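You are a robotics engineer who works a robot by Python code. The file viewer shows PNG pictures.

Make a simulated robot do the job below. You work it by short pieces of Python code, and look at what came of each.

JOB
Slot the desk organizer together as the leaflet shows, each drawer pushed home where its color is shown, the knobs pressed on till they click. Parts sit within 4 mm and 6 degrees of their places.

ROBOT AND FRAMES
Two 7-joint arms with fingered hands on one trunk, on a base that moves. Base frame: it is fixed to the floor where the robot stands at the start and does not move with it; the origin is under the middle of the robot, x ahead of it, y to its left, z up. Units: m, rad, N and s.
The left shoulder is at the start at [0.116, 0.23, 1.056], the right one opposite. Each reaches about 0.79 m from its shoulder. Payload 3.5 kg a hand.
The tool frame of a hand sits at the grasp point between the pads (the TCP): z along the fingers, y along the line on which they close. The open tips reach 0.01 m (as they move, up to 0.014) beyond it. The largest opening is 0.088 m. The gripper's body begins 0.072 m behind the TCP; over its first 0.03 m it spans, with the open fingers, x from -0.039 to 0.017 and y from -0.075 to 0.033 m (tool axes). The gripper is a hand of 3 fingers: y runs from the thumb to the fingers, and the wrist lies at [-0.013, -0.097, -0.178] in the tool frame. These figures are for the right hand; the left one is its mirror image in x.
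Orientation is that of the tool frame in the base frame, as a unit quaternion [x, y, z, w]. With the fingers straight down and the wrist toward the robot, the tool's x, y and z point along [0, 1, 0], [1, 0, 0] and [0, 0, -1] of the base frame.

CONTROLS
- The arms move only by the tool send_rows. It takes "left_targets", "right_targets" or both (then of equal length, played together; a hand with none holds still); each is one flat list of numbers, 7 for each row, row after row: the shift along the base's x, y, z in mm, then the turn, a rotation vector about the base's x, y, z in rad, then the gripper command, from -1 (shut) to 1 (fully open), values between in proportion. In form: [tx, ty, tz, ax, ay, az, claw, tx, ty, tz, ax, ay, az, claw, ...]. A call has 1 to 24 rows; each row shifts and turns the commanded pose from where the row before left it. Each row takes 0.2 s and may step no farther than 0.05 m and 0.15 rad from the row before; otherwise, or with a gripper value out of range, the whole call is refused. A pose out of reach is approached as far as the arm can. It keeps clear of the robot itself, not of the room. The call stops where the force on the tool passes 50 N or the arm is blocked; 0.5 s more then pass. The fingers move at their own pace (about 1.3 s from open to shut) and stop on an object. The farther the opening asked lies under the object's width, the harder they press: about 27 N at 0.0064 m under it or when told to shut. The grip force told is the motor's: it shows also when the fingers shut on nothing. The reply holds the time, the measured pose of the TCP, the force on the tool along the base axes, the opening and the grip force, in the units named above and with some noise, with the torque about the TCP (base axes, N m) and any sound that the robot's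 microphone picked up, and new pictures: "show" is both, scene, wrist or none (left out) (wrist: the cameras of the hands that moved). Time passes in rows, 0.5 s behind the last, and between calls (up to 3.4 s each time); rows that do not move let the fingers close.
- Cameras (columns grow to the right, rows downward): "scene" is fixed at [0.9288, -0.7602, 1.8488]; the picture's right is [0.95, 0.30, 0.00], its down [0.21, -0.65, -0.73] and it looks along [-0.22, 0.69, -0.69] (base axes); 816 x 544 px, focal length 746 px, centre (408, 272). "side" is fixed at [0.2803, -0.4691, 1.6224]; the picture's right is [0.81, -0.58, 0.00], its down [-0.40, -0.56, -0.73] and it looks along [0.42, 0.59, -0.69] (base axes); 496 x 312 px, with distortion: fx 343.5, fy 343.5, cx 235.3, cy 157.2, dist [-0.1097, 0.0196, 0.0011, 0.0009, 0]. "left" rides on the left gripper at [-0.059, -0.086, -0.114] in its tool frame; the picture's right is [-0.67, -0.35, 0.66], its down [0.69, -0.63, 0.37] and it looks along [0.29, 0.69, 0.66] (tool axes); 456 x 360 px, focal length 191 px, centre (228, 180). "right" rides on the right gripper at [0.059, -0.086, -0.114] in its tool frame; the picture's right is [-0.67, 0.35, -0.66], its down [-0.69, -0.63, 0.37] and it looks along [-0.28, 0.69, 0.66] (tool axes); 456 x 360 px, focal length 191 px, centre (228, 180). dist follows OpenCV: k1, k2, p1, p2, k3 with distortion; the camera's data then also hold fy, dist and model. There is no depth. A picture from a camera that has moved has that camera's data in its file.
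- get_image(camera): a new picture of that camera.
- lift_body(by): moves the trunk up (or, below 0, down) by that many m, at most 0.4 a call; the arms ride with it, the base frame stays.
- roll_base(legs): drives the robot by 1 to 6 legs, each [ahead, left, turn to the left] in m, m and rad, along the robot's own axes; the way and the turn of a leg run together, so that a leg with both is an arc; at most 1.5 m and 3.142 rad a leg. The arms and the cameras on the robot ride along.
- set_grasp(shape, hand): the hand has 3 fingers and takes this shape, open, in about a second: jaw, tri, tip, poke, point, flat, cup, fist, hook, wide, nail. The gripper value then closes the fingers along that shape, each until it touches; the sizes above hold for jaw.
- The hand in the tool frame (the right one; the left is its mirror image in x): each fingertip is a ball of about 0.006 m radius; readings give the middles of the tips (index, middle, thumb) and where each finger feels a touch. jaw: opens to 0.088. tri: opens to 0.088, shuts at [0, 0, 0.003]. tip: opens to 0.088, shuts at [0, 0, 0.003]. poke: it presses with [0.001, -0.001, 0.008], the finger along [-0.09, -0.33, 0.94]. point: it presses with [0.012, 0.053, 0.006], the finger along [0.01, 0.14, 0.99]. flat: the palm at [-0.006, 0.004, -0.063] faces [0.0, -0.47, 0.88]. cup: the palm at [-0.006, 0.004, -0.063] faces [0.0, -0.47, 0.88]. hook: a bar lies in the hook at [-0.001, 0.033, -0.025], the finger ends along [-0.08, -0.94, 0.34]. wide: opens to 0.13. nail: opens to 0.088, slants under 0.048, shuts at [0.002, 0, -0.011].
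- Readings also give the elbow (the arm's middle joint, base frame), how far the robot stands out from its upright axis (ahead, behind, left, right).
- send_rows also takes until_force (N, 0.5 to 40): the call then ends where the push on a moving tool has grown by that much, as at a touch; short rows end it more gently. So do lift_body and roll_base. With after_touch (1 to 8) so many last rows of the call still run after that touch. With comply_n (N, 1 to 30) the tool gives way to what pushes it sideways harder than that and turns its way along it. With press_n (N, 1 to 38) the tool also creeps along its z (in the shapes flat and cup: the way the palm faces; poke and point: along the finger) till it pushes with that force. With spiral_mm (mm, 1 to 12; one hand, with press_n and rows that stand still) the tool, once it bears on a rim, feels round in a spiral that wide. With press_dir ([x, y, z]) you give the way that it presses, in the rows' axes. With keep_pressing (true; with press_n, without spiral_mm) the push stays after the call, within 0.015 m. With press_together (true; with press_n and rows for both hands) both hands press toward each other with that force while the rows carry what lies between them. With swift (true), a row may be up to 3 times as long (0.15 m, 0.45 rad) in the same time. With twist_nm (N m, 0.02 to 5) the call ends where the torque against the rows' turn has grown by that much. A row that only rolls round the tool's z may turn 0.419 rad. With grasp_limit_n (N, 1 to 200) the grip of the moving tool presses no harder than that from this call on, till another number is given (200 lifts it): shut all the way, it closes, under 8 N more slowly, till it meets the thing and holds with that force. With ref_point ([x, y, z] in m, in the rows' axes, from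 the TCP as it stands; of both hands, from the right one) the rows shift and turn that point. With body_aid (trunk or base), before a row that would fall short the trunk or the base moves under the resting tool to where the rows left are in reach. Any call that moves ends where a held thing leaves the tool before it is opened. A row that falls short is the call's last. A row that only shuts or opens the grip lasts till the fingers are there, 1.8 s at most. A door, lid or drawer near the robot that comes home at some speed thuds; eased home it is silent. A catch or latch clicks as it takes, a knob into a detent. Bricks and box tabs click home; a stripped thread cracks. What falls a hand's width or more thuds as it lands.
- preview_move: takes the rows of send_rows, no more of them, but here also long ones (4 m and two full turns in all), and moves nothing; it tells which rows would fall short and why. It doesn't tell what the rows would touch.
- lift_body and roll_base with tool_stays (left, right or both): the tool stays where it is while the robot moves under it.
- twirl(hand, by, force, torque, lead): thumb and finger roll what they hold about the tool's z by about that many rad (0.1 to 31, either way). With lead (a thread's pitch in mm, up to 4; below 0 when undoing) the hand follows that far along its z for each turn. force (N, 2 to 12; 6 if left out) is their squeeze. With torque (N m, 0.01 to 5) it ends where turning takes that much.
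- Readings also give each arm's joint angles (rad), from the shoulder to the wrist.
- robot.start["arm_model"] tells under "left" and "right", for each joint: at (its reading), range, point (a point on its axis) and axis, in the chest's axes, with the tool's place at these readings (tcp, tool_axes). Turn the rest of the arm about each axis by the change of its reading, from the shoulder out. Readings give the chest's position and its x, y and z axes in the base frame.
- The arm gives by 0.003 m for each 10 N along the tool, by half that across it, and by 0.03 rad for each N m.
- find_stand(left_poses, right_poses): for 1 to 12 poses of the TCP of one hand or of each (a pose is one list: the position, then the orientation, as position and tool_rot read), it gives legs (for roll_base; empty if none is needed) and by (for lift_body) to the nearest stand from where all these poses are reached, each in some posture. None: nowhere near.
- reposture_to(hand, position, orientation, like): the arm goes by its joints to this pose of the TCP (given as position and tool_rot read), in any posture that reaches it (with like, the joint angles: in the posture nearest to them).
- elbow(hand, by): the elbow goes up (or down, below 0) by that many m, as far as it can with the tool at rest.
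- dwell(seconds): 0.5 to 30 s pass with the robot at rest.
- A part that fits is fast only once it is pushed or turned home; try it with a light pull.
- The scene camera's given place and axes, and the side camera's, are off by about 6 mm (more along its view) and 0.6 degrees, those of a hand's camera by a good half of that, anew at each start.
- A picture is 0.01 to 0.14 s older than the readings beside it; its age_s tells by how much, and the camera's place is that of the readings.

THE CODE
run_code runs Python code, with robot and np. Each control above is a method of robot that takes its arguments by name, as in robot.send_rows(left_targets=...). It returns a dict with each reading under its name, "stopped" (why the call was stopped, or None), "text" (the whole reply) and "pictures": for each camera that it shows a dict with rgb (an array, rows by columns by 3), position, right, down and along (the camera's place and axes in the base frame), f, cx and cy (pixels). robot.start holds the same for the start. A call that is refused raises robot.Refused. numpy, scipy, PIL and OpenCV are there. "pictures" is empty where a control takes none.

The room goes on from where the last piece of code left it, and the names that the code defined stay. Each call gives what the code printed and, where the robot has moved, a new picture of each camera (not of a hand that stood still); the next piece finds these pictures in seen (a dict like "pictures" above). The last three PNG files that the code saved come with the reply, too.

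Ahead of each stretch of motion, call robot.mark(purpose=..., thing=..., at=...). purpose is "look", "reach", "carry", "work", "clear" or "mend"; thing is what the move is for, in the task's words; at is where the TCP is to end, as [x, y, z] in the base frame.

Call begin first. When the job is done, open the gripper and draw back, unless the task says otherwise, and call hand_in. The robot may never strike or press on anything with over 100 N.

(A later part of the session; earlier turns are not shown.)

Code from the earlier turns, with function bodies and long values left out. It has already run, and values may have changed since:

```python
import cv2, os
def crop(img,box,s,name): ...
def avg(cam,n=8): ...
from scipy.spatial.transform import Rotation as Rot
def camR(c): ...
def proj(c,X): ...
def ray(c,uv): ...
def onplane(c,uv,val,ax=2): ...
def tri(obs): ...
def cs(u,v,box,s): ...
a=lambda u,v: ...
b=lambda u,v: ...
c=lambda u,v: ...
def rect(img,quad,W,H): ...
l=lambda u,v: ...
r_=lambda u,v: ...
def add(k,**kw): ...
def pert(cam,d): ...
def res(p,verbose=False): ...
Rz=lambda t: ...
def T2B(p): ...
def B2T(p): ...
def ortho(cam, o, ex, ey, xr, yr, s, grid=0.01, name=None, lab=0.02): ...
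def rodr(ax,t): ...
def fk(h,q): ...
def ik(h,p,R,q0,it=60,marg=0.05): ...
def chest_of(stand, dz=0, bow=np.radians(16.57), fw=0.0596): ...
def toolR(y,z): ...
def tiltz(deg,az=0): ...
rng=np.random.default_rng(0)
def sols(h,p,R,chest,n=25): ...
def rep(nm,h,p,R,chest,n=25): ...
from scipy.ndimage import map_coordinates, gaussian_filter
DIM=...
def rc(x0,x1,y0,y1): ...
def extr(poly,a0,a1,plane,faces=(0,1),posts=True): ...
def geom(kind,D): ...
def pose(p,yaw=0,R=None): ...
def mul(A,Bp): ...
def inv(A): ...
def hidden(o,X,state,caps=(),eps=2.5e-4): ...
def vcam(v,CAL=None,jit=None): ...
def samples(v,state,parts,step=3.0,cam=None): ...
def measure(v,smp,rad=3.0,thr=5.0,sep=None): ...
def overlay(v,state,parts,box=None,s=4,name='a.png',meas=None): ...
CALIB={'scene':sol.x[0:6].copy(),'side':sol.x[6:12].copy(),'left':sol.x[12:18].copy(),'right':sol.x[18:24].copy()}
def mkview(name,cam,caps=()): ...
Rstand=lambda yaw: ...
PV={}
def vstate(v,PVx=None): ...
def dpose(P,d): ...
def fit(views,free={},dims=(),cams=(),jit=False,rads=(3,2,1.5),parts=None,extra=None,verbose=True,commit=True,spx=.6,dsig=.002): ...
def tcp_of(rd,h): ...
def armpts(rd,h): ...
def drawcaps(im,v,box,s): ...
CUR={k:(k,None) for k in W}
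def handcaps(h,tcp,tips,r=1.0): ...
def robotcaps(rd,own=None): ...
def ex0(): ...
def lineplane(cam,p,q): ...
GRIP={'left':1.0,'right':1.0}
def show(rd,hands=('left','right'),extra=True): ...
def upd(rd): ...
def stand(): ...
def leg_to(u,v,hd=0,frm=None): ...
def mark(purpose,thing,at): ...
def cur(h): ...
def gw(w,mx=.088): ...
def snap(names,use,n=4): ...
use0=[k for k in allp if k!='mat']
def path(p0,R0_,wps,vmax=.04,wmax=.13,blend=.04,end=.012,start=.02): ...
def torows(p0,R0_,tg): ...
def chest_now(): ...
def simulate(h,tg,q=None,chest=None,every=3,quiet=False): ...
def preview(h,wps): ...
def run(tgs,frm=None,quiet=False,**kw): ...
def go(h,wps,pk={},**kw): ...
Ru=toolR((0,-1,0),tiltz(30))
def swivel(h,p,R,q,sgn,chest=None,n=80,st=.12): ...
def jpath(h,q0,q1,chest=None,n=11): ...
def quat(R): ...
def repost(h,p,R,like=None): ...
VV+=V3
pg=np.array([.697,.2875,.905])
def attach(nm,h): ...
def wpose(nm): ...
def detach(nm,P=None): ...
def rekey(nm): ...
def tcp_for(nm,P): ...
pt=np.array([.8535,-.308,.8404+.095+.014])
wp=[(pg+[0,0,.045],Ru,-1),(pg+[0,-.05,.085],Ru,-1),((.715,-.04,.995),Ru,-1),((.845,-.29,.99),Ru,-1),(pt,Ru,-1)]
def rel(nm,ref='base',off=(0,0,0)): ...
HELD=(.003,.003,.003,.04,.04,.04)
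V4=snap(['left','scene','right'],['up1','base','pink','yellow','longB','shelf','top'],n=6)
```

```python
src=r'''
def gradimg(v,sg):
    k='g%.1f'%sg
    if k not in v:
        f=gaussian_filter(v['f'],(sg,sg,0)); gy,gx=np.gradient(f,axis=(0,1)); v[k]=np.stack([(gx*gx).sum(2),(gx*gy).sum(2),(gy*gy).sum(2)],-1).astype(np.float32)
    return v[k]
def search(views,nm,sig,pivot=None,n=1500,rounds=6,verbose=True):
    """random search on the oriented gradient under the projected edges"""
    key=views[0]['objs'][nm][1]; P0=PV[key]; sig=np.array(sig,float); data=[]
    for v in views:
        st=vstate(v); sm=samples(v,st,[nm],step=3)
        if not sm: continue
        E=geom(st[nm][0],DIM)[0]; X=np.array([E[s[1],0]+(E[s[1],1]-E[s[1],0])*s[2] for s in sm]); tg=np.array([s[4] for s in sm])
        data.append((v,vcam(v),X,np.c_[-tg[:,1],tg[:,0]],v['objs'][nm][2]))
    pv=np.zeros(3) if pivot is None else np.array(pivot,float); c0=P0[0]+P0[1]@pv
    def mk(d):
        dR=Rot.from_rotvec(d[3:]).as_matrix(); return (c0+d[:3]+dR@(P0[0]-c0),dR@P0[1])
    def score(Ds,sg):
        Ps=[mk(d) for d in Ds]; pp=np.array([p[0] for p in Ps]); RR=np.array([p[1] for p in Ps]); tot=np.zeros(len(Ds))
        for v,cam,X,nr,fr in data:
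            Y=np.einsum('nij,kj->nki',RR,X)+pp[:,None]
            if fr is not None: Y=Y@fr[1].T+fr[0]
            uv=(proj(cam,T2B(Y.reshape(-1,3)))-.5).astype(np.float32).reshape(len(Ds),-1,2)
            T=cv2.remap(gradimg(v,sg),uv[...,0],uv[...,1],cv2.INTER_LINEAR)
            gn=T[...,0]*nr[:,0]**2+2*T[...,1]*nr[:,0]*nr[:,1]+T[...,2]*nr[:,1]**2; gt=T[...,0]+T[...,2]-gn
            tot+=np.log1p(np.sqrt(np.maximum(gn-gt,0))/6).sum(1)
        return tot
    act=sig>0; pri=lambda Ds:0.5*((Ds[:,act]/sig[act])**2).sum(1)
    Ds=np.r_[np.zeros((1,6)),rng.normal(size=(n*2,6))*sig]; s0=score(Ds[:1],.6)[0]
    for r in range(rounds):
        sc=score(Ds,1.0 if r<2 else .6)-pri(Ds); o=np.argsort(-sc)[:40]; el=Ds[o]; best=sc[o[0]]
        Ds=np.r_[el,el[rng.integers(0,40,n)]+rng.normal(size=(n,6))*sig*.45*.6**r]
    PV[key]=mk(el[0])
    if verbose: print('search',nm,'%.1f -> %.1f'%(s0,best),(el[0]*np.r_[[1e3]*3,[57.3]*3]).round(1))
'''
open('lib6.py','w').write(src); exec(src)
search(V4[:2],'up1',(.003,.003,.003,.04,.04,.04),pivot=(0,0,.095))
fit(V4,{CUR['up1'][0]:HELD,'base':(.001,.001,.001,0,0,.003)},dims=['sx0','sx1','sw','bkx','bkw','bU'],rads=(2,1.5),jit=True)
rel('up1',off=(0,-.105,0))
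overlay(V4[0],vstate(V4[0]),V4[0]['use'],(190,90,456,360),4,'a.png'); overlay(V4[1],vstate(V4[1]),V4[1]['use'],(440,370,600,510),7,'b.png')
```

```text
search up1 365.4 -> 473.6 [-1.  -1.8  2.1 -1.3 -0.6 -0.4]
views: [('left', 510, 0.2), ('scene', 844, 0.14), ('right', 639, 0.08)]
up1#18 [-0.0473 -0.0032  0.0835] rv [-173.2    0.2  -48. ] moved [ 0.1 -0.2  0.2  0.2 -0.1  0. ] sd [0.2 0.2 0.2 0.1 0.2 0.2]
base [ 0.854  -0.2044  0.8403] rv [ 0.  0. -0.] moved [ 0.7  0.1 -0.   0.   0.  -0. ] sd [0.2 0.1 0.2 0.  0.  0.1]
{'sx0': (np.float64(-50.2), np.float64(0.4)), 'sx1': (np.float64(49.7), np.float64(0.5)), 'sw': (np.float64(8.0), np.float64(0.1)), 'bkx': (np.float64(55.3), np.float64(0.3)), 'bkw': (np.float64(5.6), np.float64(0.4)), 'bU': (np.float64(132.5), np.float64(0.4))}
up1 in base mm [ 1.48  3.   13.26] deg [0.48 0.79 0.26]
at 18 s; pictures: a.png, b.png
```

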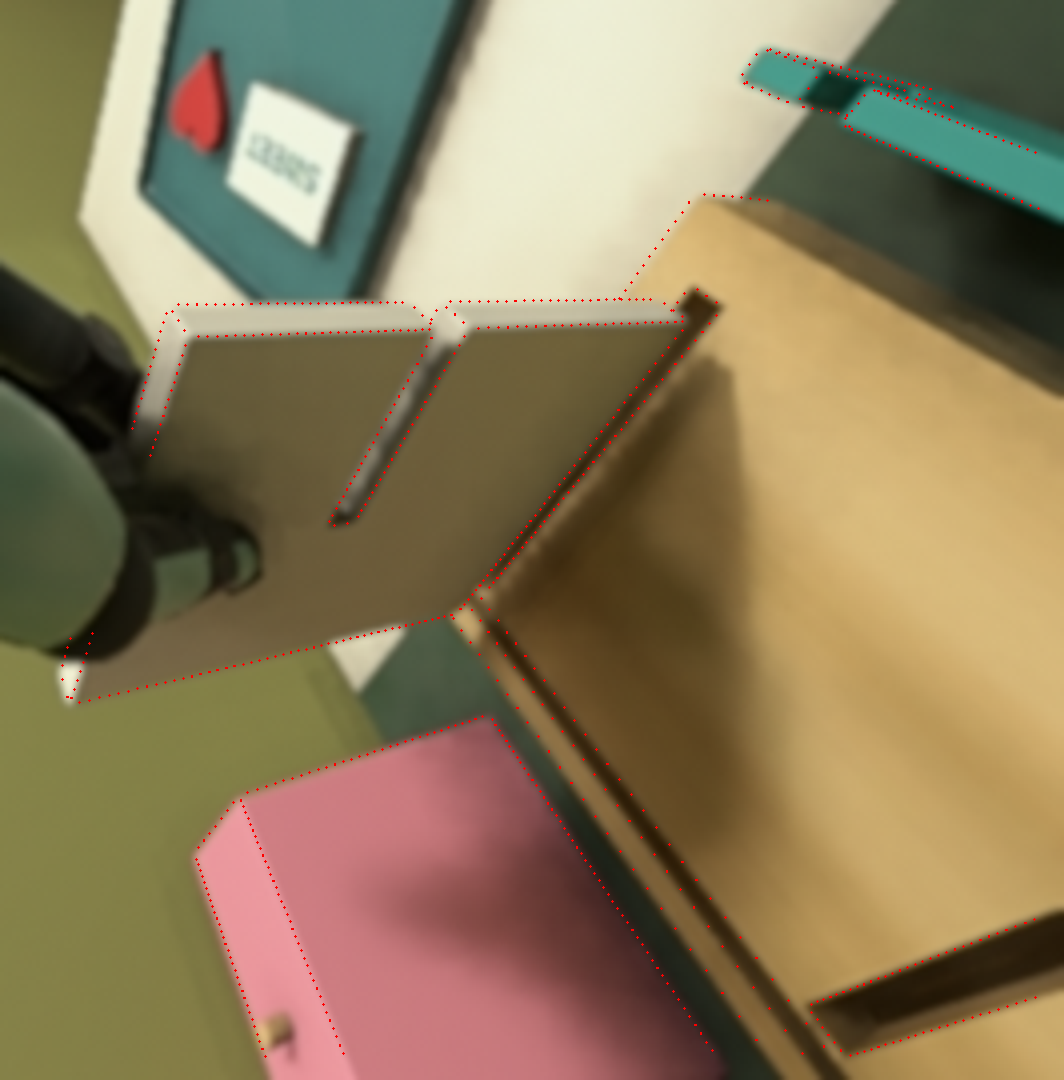

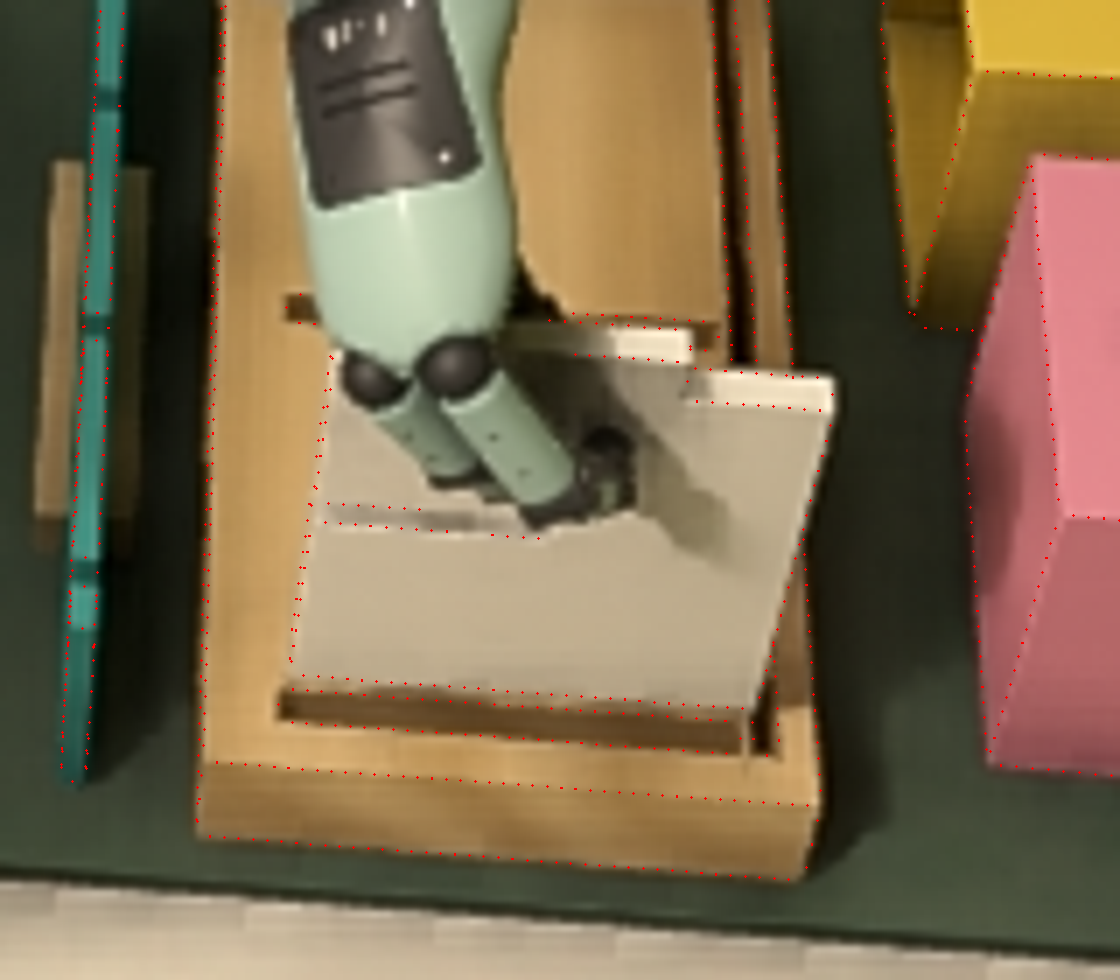

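```python
VV+=[V4[0],V4[1]]
fr={k:(.002,.002,.002,0,0,.01) for k in use0}; fr[CUR['up1'][0]]=(.002,.002,.002,.02,.02,.02)
fit(VV,fr,dims=['bU','bV','bH','sx0','sx1','pitch','uU','uH','tabH','uz','lL','lH','lT','ln1','ln2','wW','wH','wD','tU','tV','hU','hV'],cams=list(CALIB),rads=(2,1.5),extra=ex0,jit=True,verbose=False,dsig=.001)
print(CALIB); print([v.get('jit') for v in VV][-4:]); print({k:round(float(DIM[k])*1e3,1) for k in DIM}); print(PV['base'])
rel('up1',off=(0,-.105,0))
overlay(V4[0],vstate(V4[0]),V4[0]['use'],(280,130,400,270),8,'a.png')
```

```text
{'scene': array([-0.0015,  0.0006,  0.0038,  0.0038, -0.0077, -0.0146]), 'side': array([ 0.0005, -0.0006, -0.0034, -0.0002,  0.0009,  0.0054]), 'left': array([-0.0013, -0.0014,  0.0062,  0.002 ,  0.0041, -0.001 ]), 'right': array([-0.0004,  0.0011, -0.0008, -0.0064,  0.0018,  0.0023])}
[array([ 0.0006,  0.0005, -0.0001,  0.0003, -0.0001,  0.0007]), array([-0.0004, -0.0005,  0.0001, -0.0004,  0.0001,  0.0005]), array([-0.0004, -0.    ,  0.0001,  0.    ,  0.0011,  0.0005]), None]
{'bU': 132.8, 'bV': 240.5, 'bH': 30.7, 'sx0': -50.1, 'sx1': 49.7, 'sw': 8.0, 'pitch': 105.1, 'bkx': 55.3, 'bkw': 5.6, 'bkl': 218.0, 'tU': 128.2, 'tV': 240.7, 'tH': 13.2, 'mL': 40.9, 'mW': 8.7, 'gx': 35.0, 'gw': 6.5, 'gl': 220.3, 'hU': 100.6, 'hV': 240.6, 'hT': 4.8, 'hs': 8.6, 'hd': 50.4, 'uU': 100.1, 'uH': 112.4, 'uT': 7.8, 'tab': 40.2, 'tabH': 12.9, 'uz': 63.2, 'us': 7.3, 'ud': 50.0, 'kL': 217.4, 'kH': 112.0, 'kT': 4.7, 'lL': 219.3, 'lH': 62.1, 'lT': 5.8, 'ln1': 31.8, 'ln2': 95.9, 'lnw': 7.4, 'lnd': 29.0, 'dL': 99.9, 'dH': 54.7, 'dT': 6.4, 'dn': 35.2, 'dnw': 7.1, 'dnd': 27.0, 'wW': 94.5, 'wH': 44.1, 'wD': 98.2, 'wt': 4.0, 'mU': 568.0, 'mV': 800.0}
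(array([ 0.8536, -0.2039,  0.8403]), array([[ 1.,  0.,  0.],
       [-0.,  1.,  0.],
       [ 0.,  0.,  1.]]))
up1 in base mm [ 1.43  3.05 13.41] deg [0.55 0.86 0.32]
at 18 s; pictures: a.png
```

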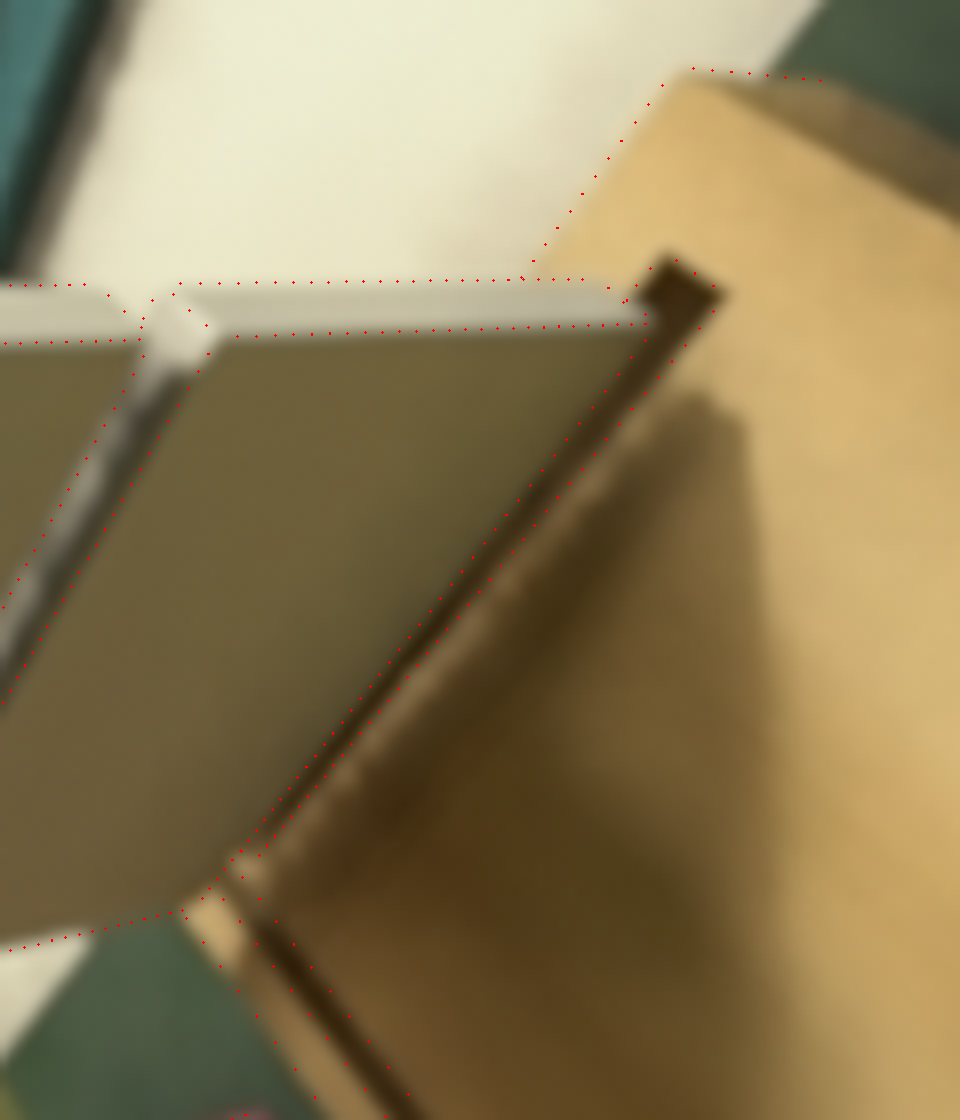

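```python
def seat(ref,off,yaw=0,R=None): return mul(wpose(ref),pose(off,yaw,R))
def moveto(nm,P,n=3,g=None,**kw):
    h=CUR[nm][1]; p1,R1=tcp_for(nm,P); p0,R0_=cur(h); rv=Rot.from_matrix(R1@R0_.T).as_rotvec(); g=GRIP[h] if g is None else g
    return run({h:[(p0+(p1-p0)*t,Rot.from_rotvec(rv*t).as_matrix()@R0_,g) for t in np.linspace(0,1,n+1)[1:]]},**kw)
def look(nm,cams,use,sig=(.0015,.0015,.0015,.015,.015,.015),srch=None,pivot=None,n=5,ov=True,ovp=None,free={}):
    rekey(nm); Vs=snap(cams,use,n)
    if srch is not None: search(Vs,nm,srch,pivot)
    fit(Vs,{CUR[nm][0]:sig,**free},rads=(2.5,1.5),jit=True)
    if ov:
        for v,f in zip(Vs,('a.png','b.png','c.png')):
            try: overlay(v,vstate(v),ovp or use[:2],name=f)
            except Exception as e: print('no overlay',v['name'])
    return Vs
moveto('up1',seat('base',(0,-.105,.003)),n=2)
Vs=look('up1',['left','scene'],['up1','base','pink','longB']); rel('up1',off=(0,-.105,0))
```

```text
left p [ 0.8506 -0.3112  0.9379] y [ 0.002 -1.     0.008] z [ 0.518 -0.006 -0.855] F [ 0.3 -0.7 -1.1] M [ 0.01  0.03 -0.02] w 0.0019 gf 26.8
   q [ 1.94  0.4  -1.26  0.95 -1.76  0.96  2.09] el [0.576 0.004 1.075] tips [[-0.0053, 0.0035, 0.003], [0.0095, 0.0053, 0.0024], [0.0008, -0.0102, 0.0026]]
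  > left_touch: [[-0.0052, 0.0011, 0.0035], [0.0097, 0.0005, 0.0017], [0.0, -0.0074, 0.0031]]
  > left joints allow a turn about the tool's z of: [0.349, -0.349]
   err mm [-0.8  1.  -1.2] deg [-0.17 -0.12  0.38]
views: [('left', 462, 0.2), ('scene', 356, 0.16)]
up1#19 [-0.0462 -0.0037  0.0832] rv [-173.1    0.2  -48.2] moved [ 1.4  0.1  0.1 -0.  -0.   0.1] sd [0.3 0.3 0.2 0.2 0.2 0.2]
up1 in base mm [0.62 0.64 2.43] deg [-0.18 -0.09  0.3 ]
at 20 s; pictures: scene, left, side, a.png, b.png
```

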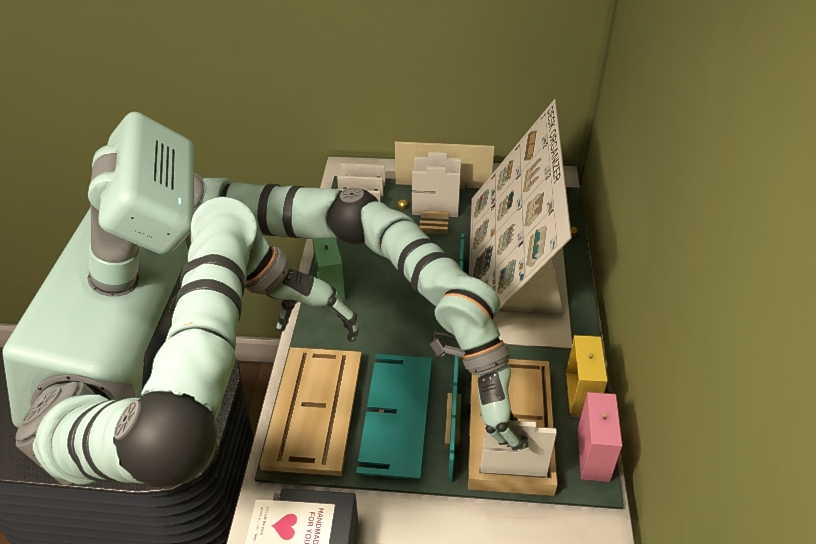

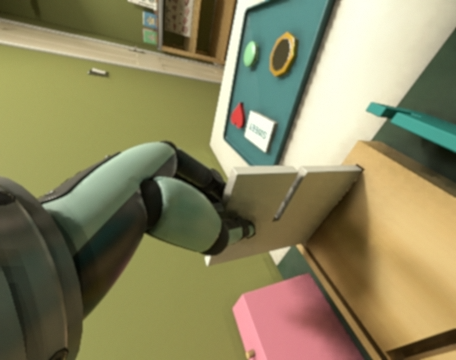

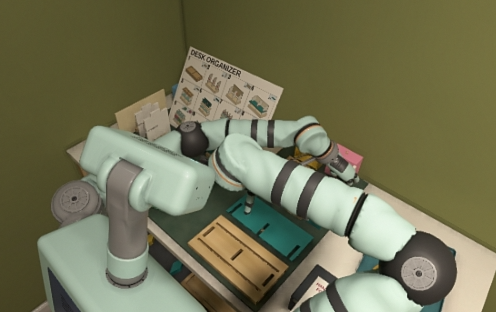

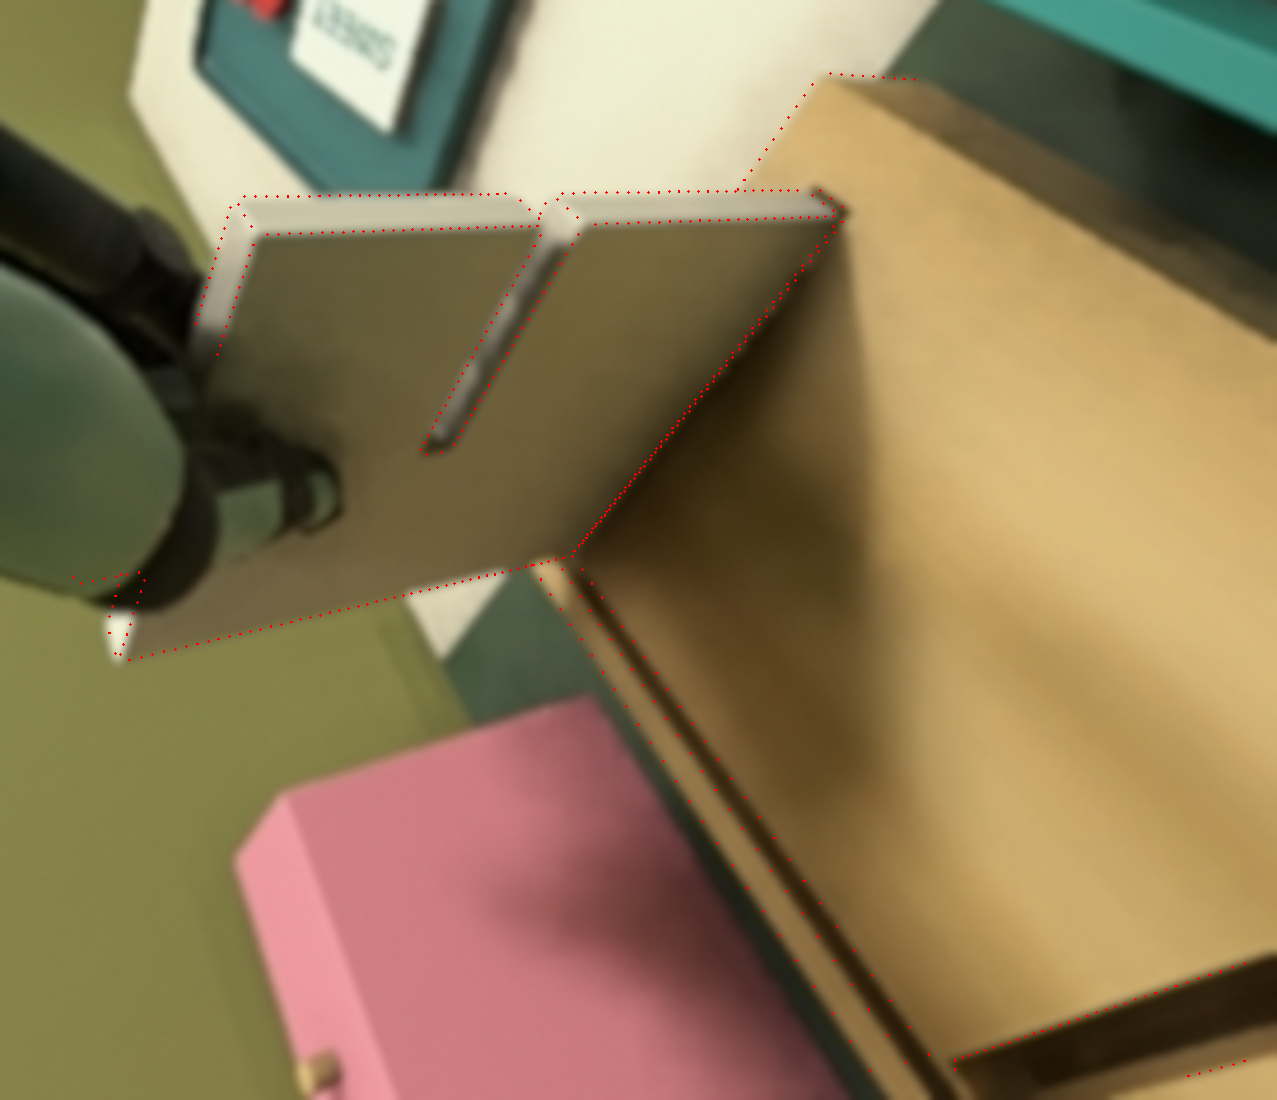

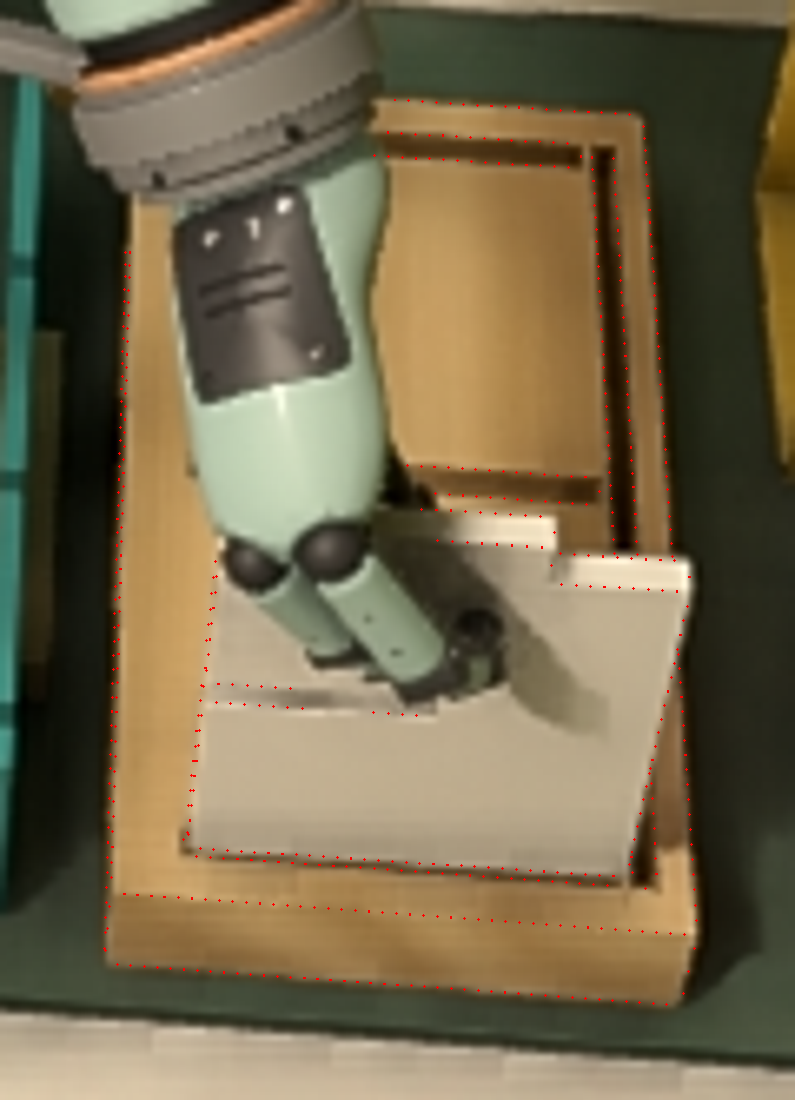

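```python
def insert(nm,P,d,dist,step=.003,force=4,lead=0.0,pre=1,**kw):
    """line nm up with pose P (sideways and in angle), then move along d (table axes) by dist"""
    h=CUR[nm][1]; p1,R1=tcp_for(nm,P); p0,R0_=cur(h); d=np.array(d,float); p1=p1+d*((p0-p1)@d); g=GRIP[h]
    n=int(np.ceil(dist/step)); tg=[(p1+d*lead,R1,g)]*pre+[(p1+d*(lead+(dist-lead)*(i+1)/n),R1,g) for i in range(n)]
    return run({h:tg},until_force=force,**kw)
rd=insert('up1',seat('base',(0,-.105,0)),(0,0,-1),.019,force=4)
rel('up1',off=(0,-.105,0))
```

```text
STOPPED: stopped in row 8 (left hand): the force on the tool changed by as much as was asked; the commanded pose now lies on the row's line, as far along as the tool got
left p [ 0.8497 -0.3114  0.9232] y [-0.006 -1.    -0.001] z [ 0.517 -0.003 -0.856] F [ 0.5 -0.6 -0.5] M [ 0.01 -0.    0.03] w 0.0019 gf 27.4
   q [ 1.92  0.39 -1.26  0.95 -1.76  0.95  2.08] el [0.578 0.004 1.07 ] tips [[-0.0053, 0.0035, 0.003], [0.0095, 0.0053, 0.0024], [0.0008, -0.0102, 0.0026]]
  > left_touch: [[-0.0053, 0.0011, 0.003], [0.0086, 0.0011, 0.0021], [0.0003, -0.007, 0.0016]]
  > left joints allow a turn about the tool's z of: [0.349, -0.349]
  > stopped in row 8 (left hand): the force on the tool changed by as much as was asked; the commanded pose now lies on the row's line, as far along as the tool got
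   err mm [-0.4  0.7  4.3] deg [ 0.32  0.   -0.16]
up1 in base mm [ -0.37   1.21 -12.24] deg [ 0.32  0.   -0.16]
at 22 s; pictures: scene, left, side
```

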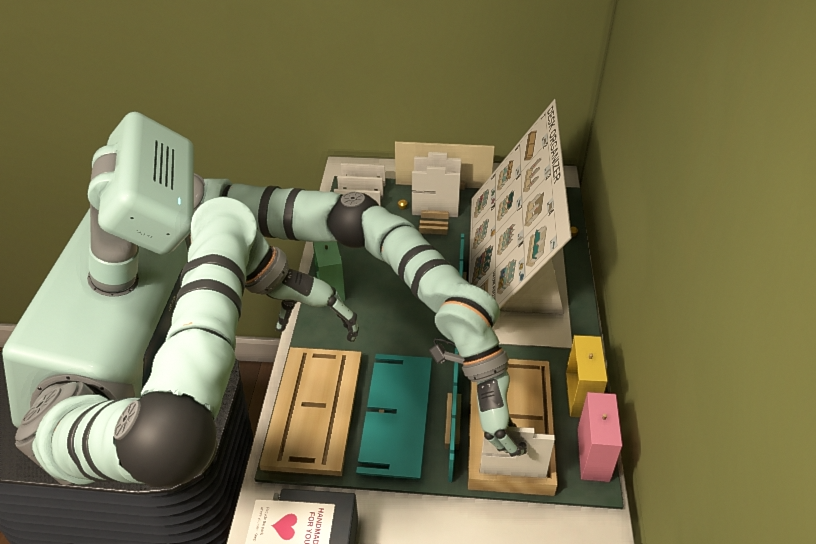

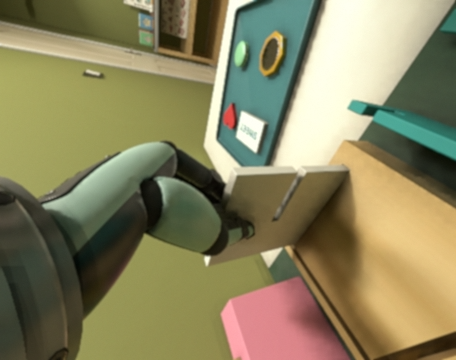

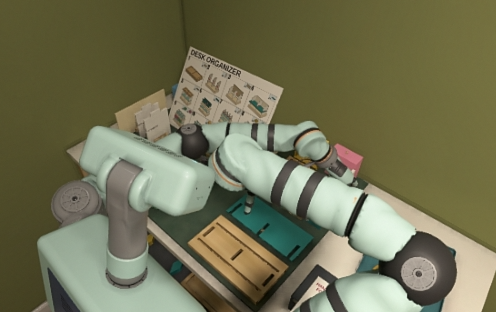

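```python
def hold(h,n=3,g=None,**kw):
    g=GRIP[h] if g is None else g; p,R=cur(h); return run({h:[(p,R,g)]*n},**kw)
def press(h,d,f,n=5,**kw): return hold(h,n,press_n=f,press_dir=[float(x) for x in T2B(d)],**kw)
mark('work','upright',cur('left')[0])
rd=press('left',(0,0,-1),10,n=5)
Vs=look('up1',['left','scene'],['up1','base','pink','longB']); rel('up1',off=(0,-.105,0))
```

```text
left p [ 0.8497 -0.312   0.9215] y [-0.007 -1.     0.003] z [ 0.516 -0.007 -0.856] F [-1.1  0.1  8.9] M [-0.   -0.06  0.02] w 0.0019 gf 26.8
   q [ 1.91  0.39 -1.26  0.95 -1.76  0.94  2.08] el [0.58  0.003 1.065] tips [[-0.0053, 0.0035, 0.003], [0.0095, 0.0053, 0.0024], [0.0008, -0.0105, 0.0016]]
  > left_mean force: [0.07, -0.63, 6.98]
  > left_touch: [[-0.0045, 0.0003, 0.0032], [0.0093, 0.0005, 0.0019], [0.0013, -0.007, 0.002]]
  > right_mean force: [0.09, -0.19, -0.19]
  > left joints allow a turn about the tool's z of: [0.349, -0.349]
   err mm [-0.  -0.6 -1.7] deg [-0.22  0.02 -0.06]
views: [('left', 466, 0.2), ('scene', 378, 0.16)]
up1#20 [-0.0453 -0.0037  0.0822] rv [173.2   0.   48.4] moved [ 0.9 -0.  -1.  -0.5 -0.1 -0. ] sd [0.3 0.3 0.2 0.2 0.2 0.2]
up1 in base mm [ -0.2    0.25 -12.64] deg [-0.33  0.11 -0.46]
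at 23 s; pictures: scene, side, a.png, b.png
```

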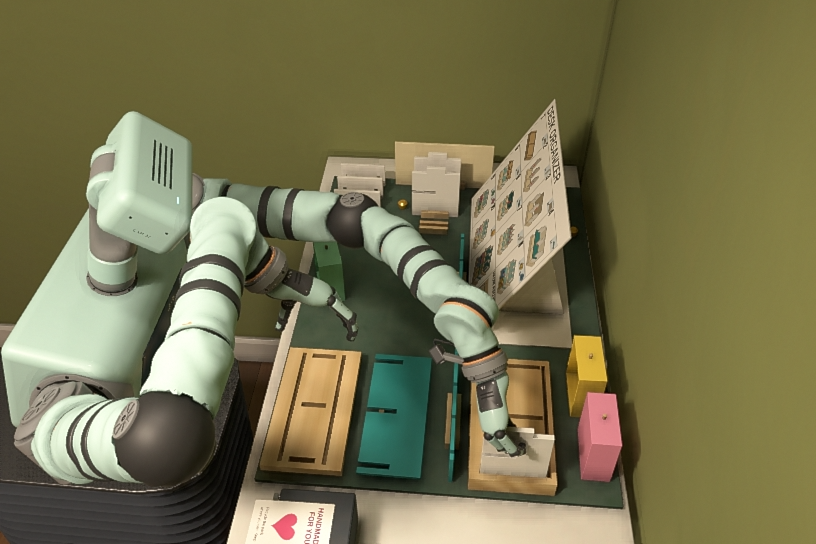

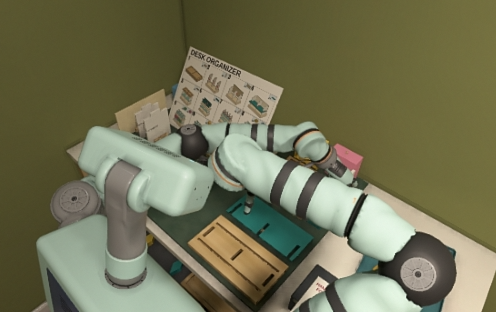

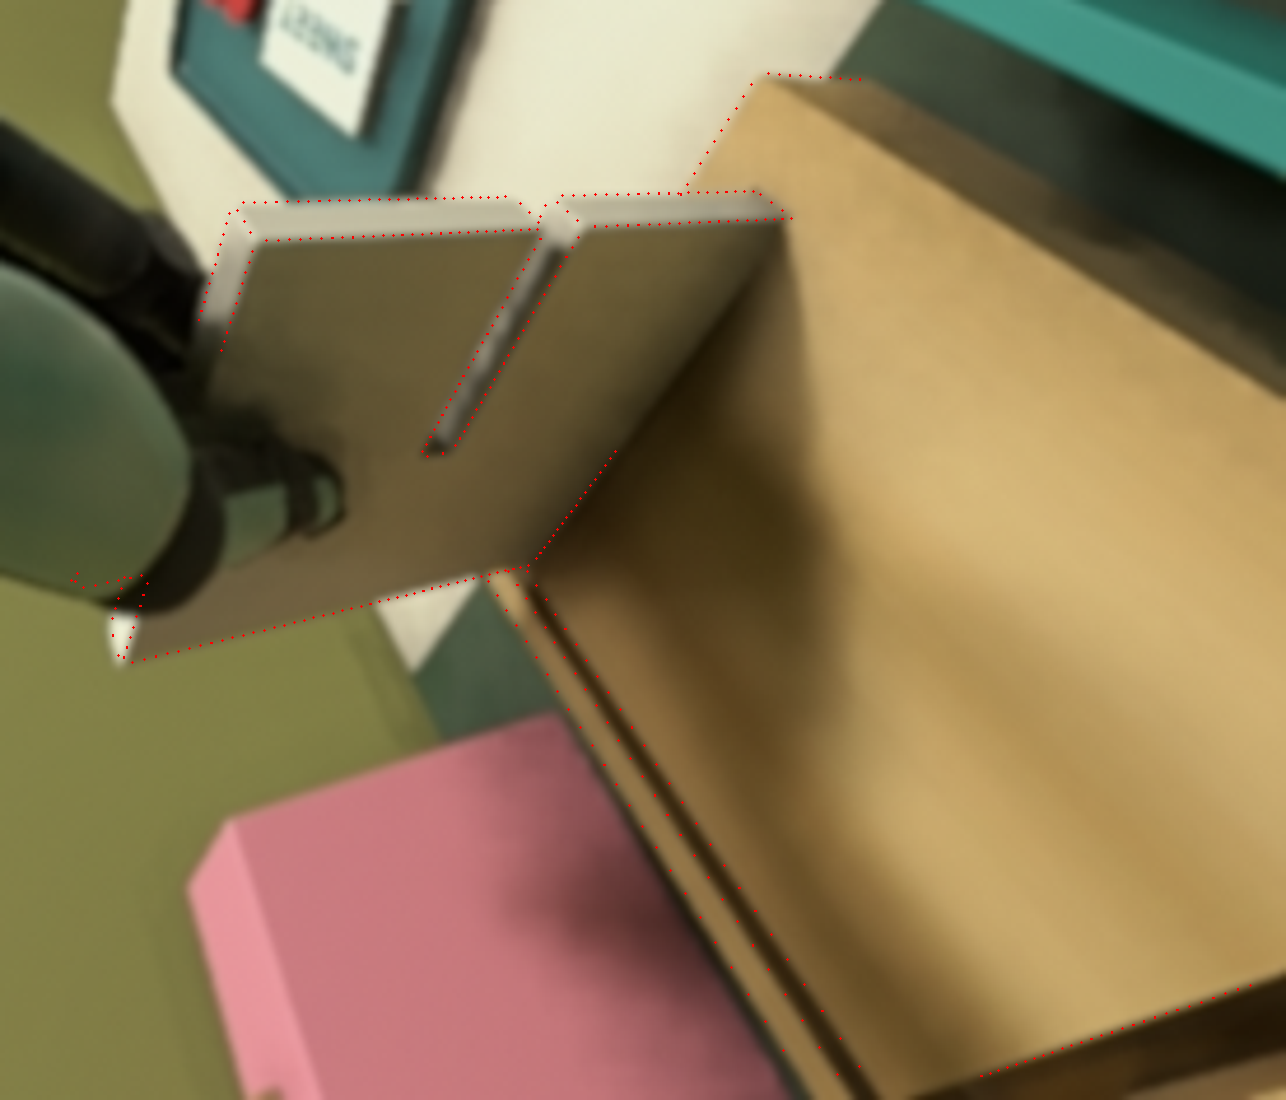

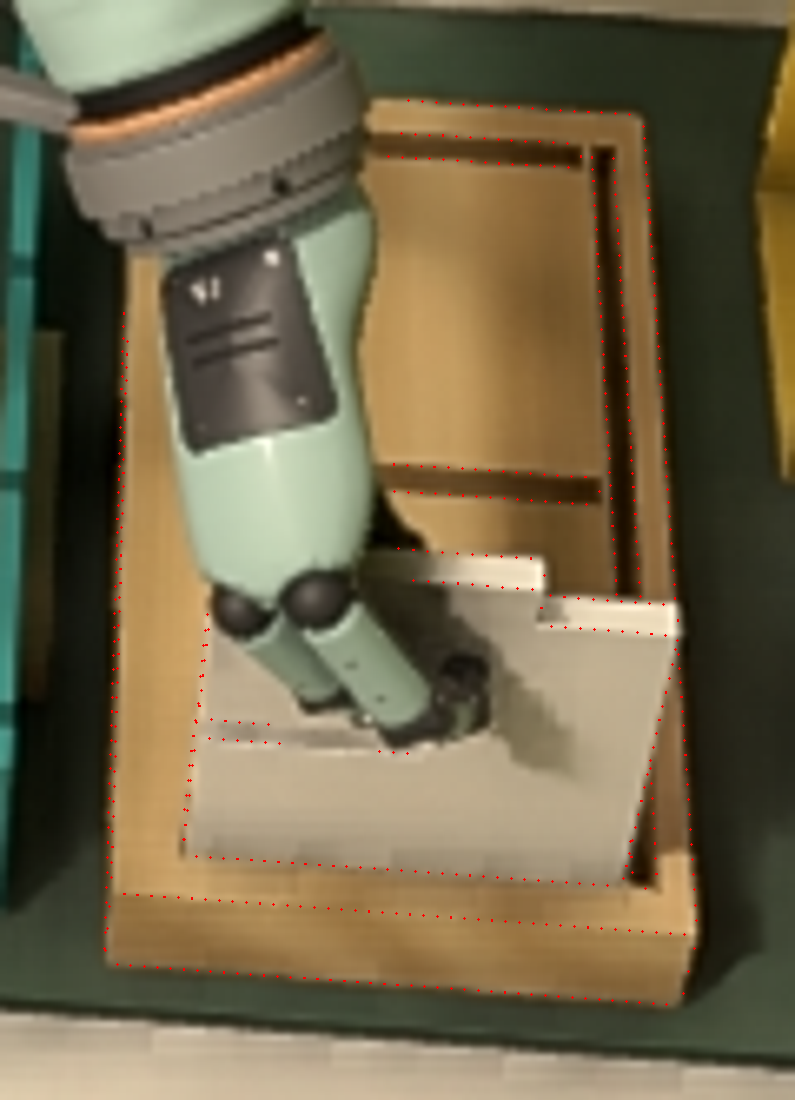

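```python
p,R=cur('left')
rd=run({'left':[(p+[0,0,.003],R,-1),(p+[0,0,.0055],R,-1)]+[(p+[0,0,.0055],R,-1)]*3})
Vs=look('up1',['left','scene'],['up1','base','pink','longB'],ov=False); rel('up1',off=(0,-.105,0))
```

```text
left p [ 0.8503 -0.3117  0.9235] y [-0.007 -1.     0.001] z [ 0.515 -0.004 -0.857] F [ 0.2 -0.6 -0.5] M [-0.02  0.01  0.04] w 0.0014 gf 26.9
   q [ 1.92  0.39 -1.26  0.95 -1.76  0.95  2.08] el [0.578 0.003 1.069] tips [[-0.0053, 0.0035, 0.003], [0.0091, 0.0048, 0.0028], [0.001, -0.01, 0.0028]]
  > left_mean force: [0.1, -0.28, -0.32]
  > left_touch: [[-0.0053, 0.0015, 0.0025], [0.0089, 0.0013, 0.0033], [-0.0003, -0.0073, 0.0017]]
  > right_mean force: [-0.06, -0.12, 0.21]
  > left joints allow a turn about the tool's z of: [0.349, -0.349]
   err mm [ 0.7  0.3 -3.5] deg [0.12 0.1  0.03]
views: [('left', 473, 0.23), ('scene', 376, 0.16)]
up1#21 [-0.0463 -0.003   0.0832] rv [173.    0.4  48.8] moved [-1.   0.7  0.9 -0.2 -0.3  0.2] sd [0.3 0.3 0.2 0.2 0.2 0.2]
up1 in base mm [ -0.08  -0.02 -11.98] deg [-0.24  0.54 -0.68]
at 24 s; pictures: scene, side
```

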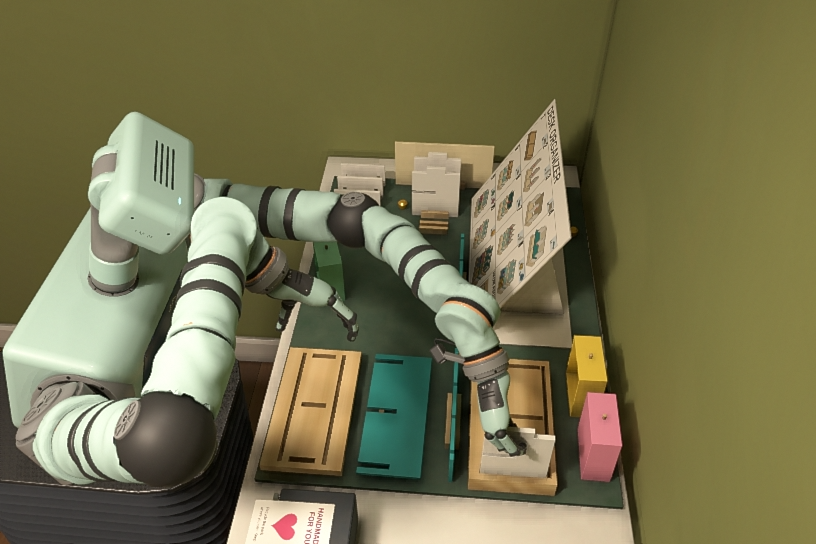

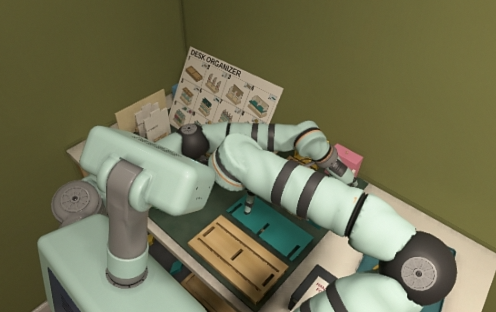

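```python
p,R=cur('left')
rd=run({'left':[(p+[0,0,.0025],R,-1)]*4})
Vs=look('up1',['left','scene'],['up1','base','pink','longB'],ov=False); rel('up1',off=(0,-.105,0))
```

```text
left p [ 0.8517 -0.3113  0.9262] y [-0.007 -1.     0.001] z [ 0.515 -0.004 -0.857] F [ 0.9 -0.6 -1.2] M [-0.03  0.01  0.01] w 0.0014 gf 27.1
   q [ 1.92  0.39 -1.26  0.94 -1.76  0.95  2.07] el [0.576 0.002 1.069] tips [[-0.0053, 0.0035, 0.003], [0.0091, 0.0048, 0.0028], [0.001, -0.01, 0.0028]]
  > left_mean force: [0.03, -0.44, -0.81]
  > left_touch: [[-0.0049, 0.0012, 0.0033], [0.0089, 0.0011, 0.0026], [0.0002, -0.0066, 0.0018]]
  > right_mean force: [-0.11, 0.05, -0.03]
  > left joints allow a turn about the tool's z of: [0.349, -0.349]
   err mm [1.4 0.4 0.2] deg [0. 0. 0.]
views: [('left', 474, 0.2), ('scene', 375, 0.16)]
up1#22 [-0.0478 -0.0025  0.0829] rv [172.9   0.4  49.7] moved [-1.5  0.4 -0.2  0.1 -0.5  0. ] sd [0.3 0.3 0.2 0.2 0.2 0.2]
up1 in base mm [-0.08 -0.03 -9.85] deg [-0.13  1.06 -0.67]
at 25 s; pictures: scene, side
```

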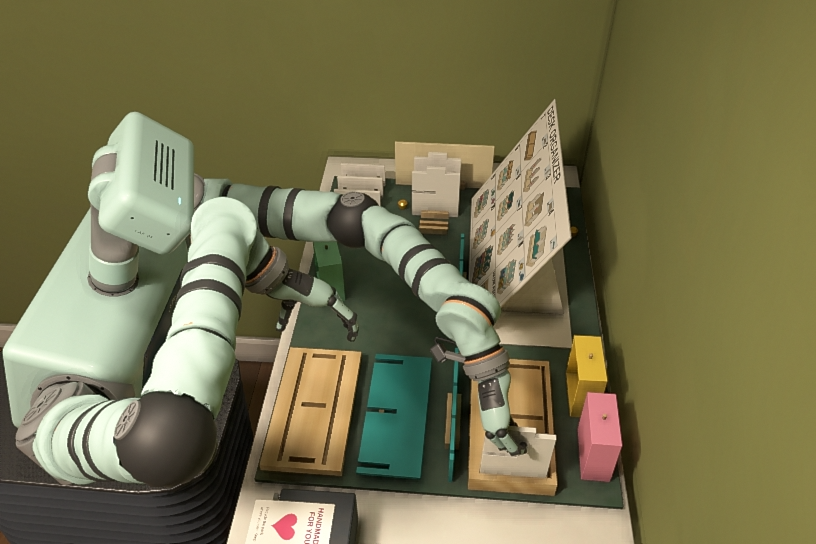

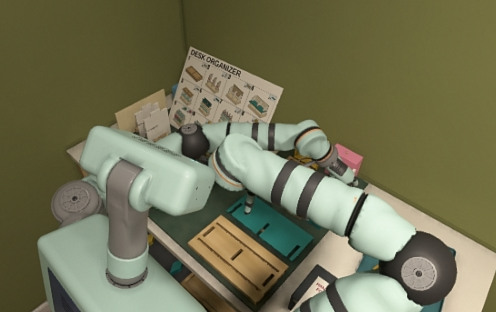

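```python
SLOT=.0124
rd=insert('up1',seat('base',(0,-.105,0)),(0,0,-1),.007,step=.002,force=6,pre=0)
rel('up1',off=(0,-.105,0))
detach('up1',seat('base',(0,-.1051,-SLOT)))
p,R=cur('left'); g=gw(.034)
mark('clear','upright',p+[-.02,0,.08])
run({'left':[(p,R,g)]},quiet=True)
pg=PV['up2'][0]+[0,-.0012,.095]
mark('reach','upright',pg)
p,R=cur('left')
wp=[(p+[-.02,0,.065],Ru,g),((.72,-.04,1.0),Ru,g),(pg+[-.012,-.02,.075],Ru,g),(pg+[-.005,0,.035],Ru,g),(pg,Ru,g)]
rd=go('left',wp,dict(start=.01,end=.008,blend=.02))
```

```text
STOPPED: stopped in row 4 (left hand): the force on the tool changed by as much as was asked; the commanded pose now lies on the row's line, as far along as the tool got
left p [ 0.85   -0.3109  0.9228] y [ 0.004 -1.     0.002] z [ 0.53   0.001 -0.848] F [ 1.4 -0.6  1.4] M [-0.04  0.02  0.01] w 0.0015 gf 26.9
   q [ 1.92  0.41 -1.27  0.98 -1.79  0.92  2.13] el [0.577 0.007 1.066] tips [[-0.0053, 0.0035, 0.003], [0.0091, 0.0048, 0.0028], [0.001, -0.01, 0.0028]]
  > left_touch: [[-0.0056, 0.0008, 0.0033], [0.0094, 0.0021, 0.0024], [-0.0005, -0.0067, 0.0026]]
  > left joints allow a turn about the tool's z of: [0.349, -0.349]
  > stopped in row 4 (left hand): the force on the tool changed by as much as was asked; the commanded pose now lies on the row's line, as far along as the tool got
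   err mm [-0.1  0.6  3.6] deg [-0.16  0.09 -0.05]
up1 in base mm [ -0.24   0.3  -13.2 ] deg [-0.16  0.09 -0.05]
left p [0.6968 0.3378 0.9043] y [ 0.004 -1.     0.007] z [ 0.502 -0.004 -0.865] F [0.1 0.4 0.2] M [0.02 0.01 0.02] w 0.0333 gf 0.1
   q [ 1.24  1.78 -1.18  1.18 -0.87  1.49  0.48] el [0.347 0.327 1.099] tips [[-0.0045, 0.0218, 0.0032], [0.0093, 0.0229, 0.0021], [0.0, -0.024, 0.0035]]
  > left joints allow a turn about the tool's z of: [3.84, -1.396]
   err mm [-0.4 -0.8 -0.2] deg [-0.39 -0.16  0.23]
at 34 s; pictures: scene, left, side
```

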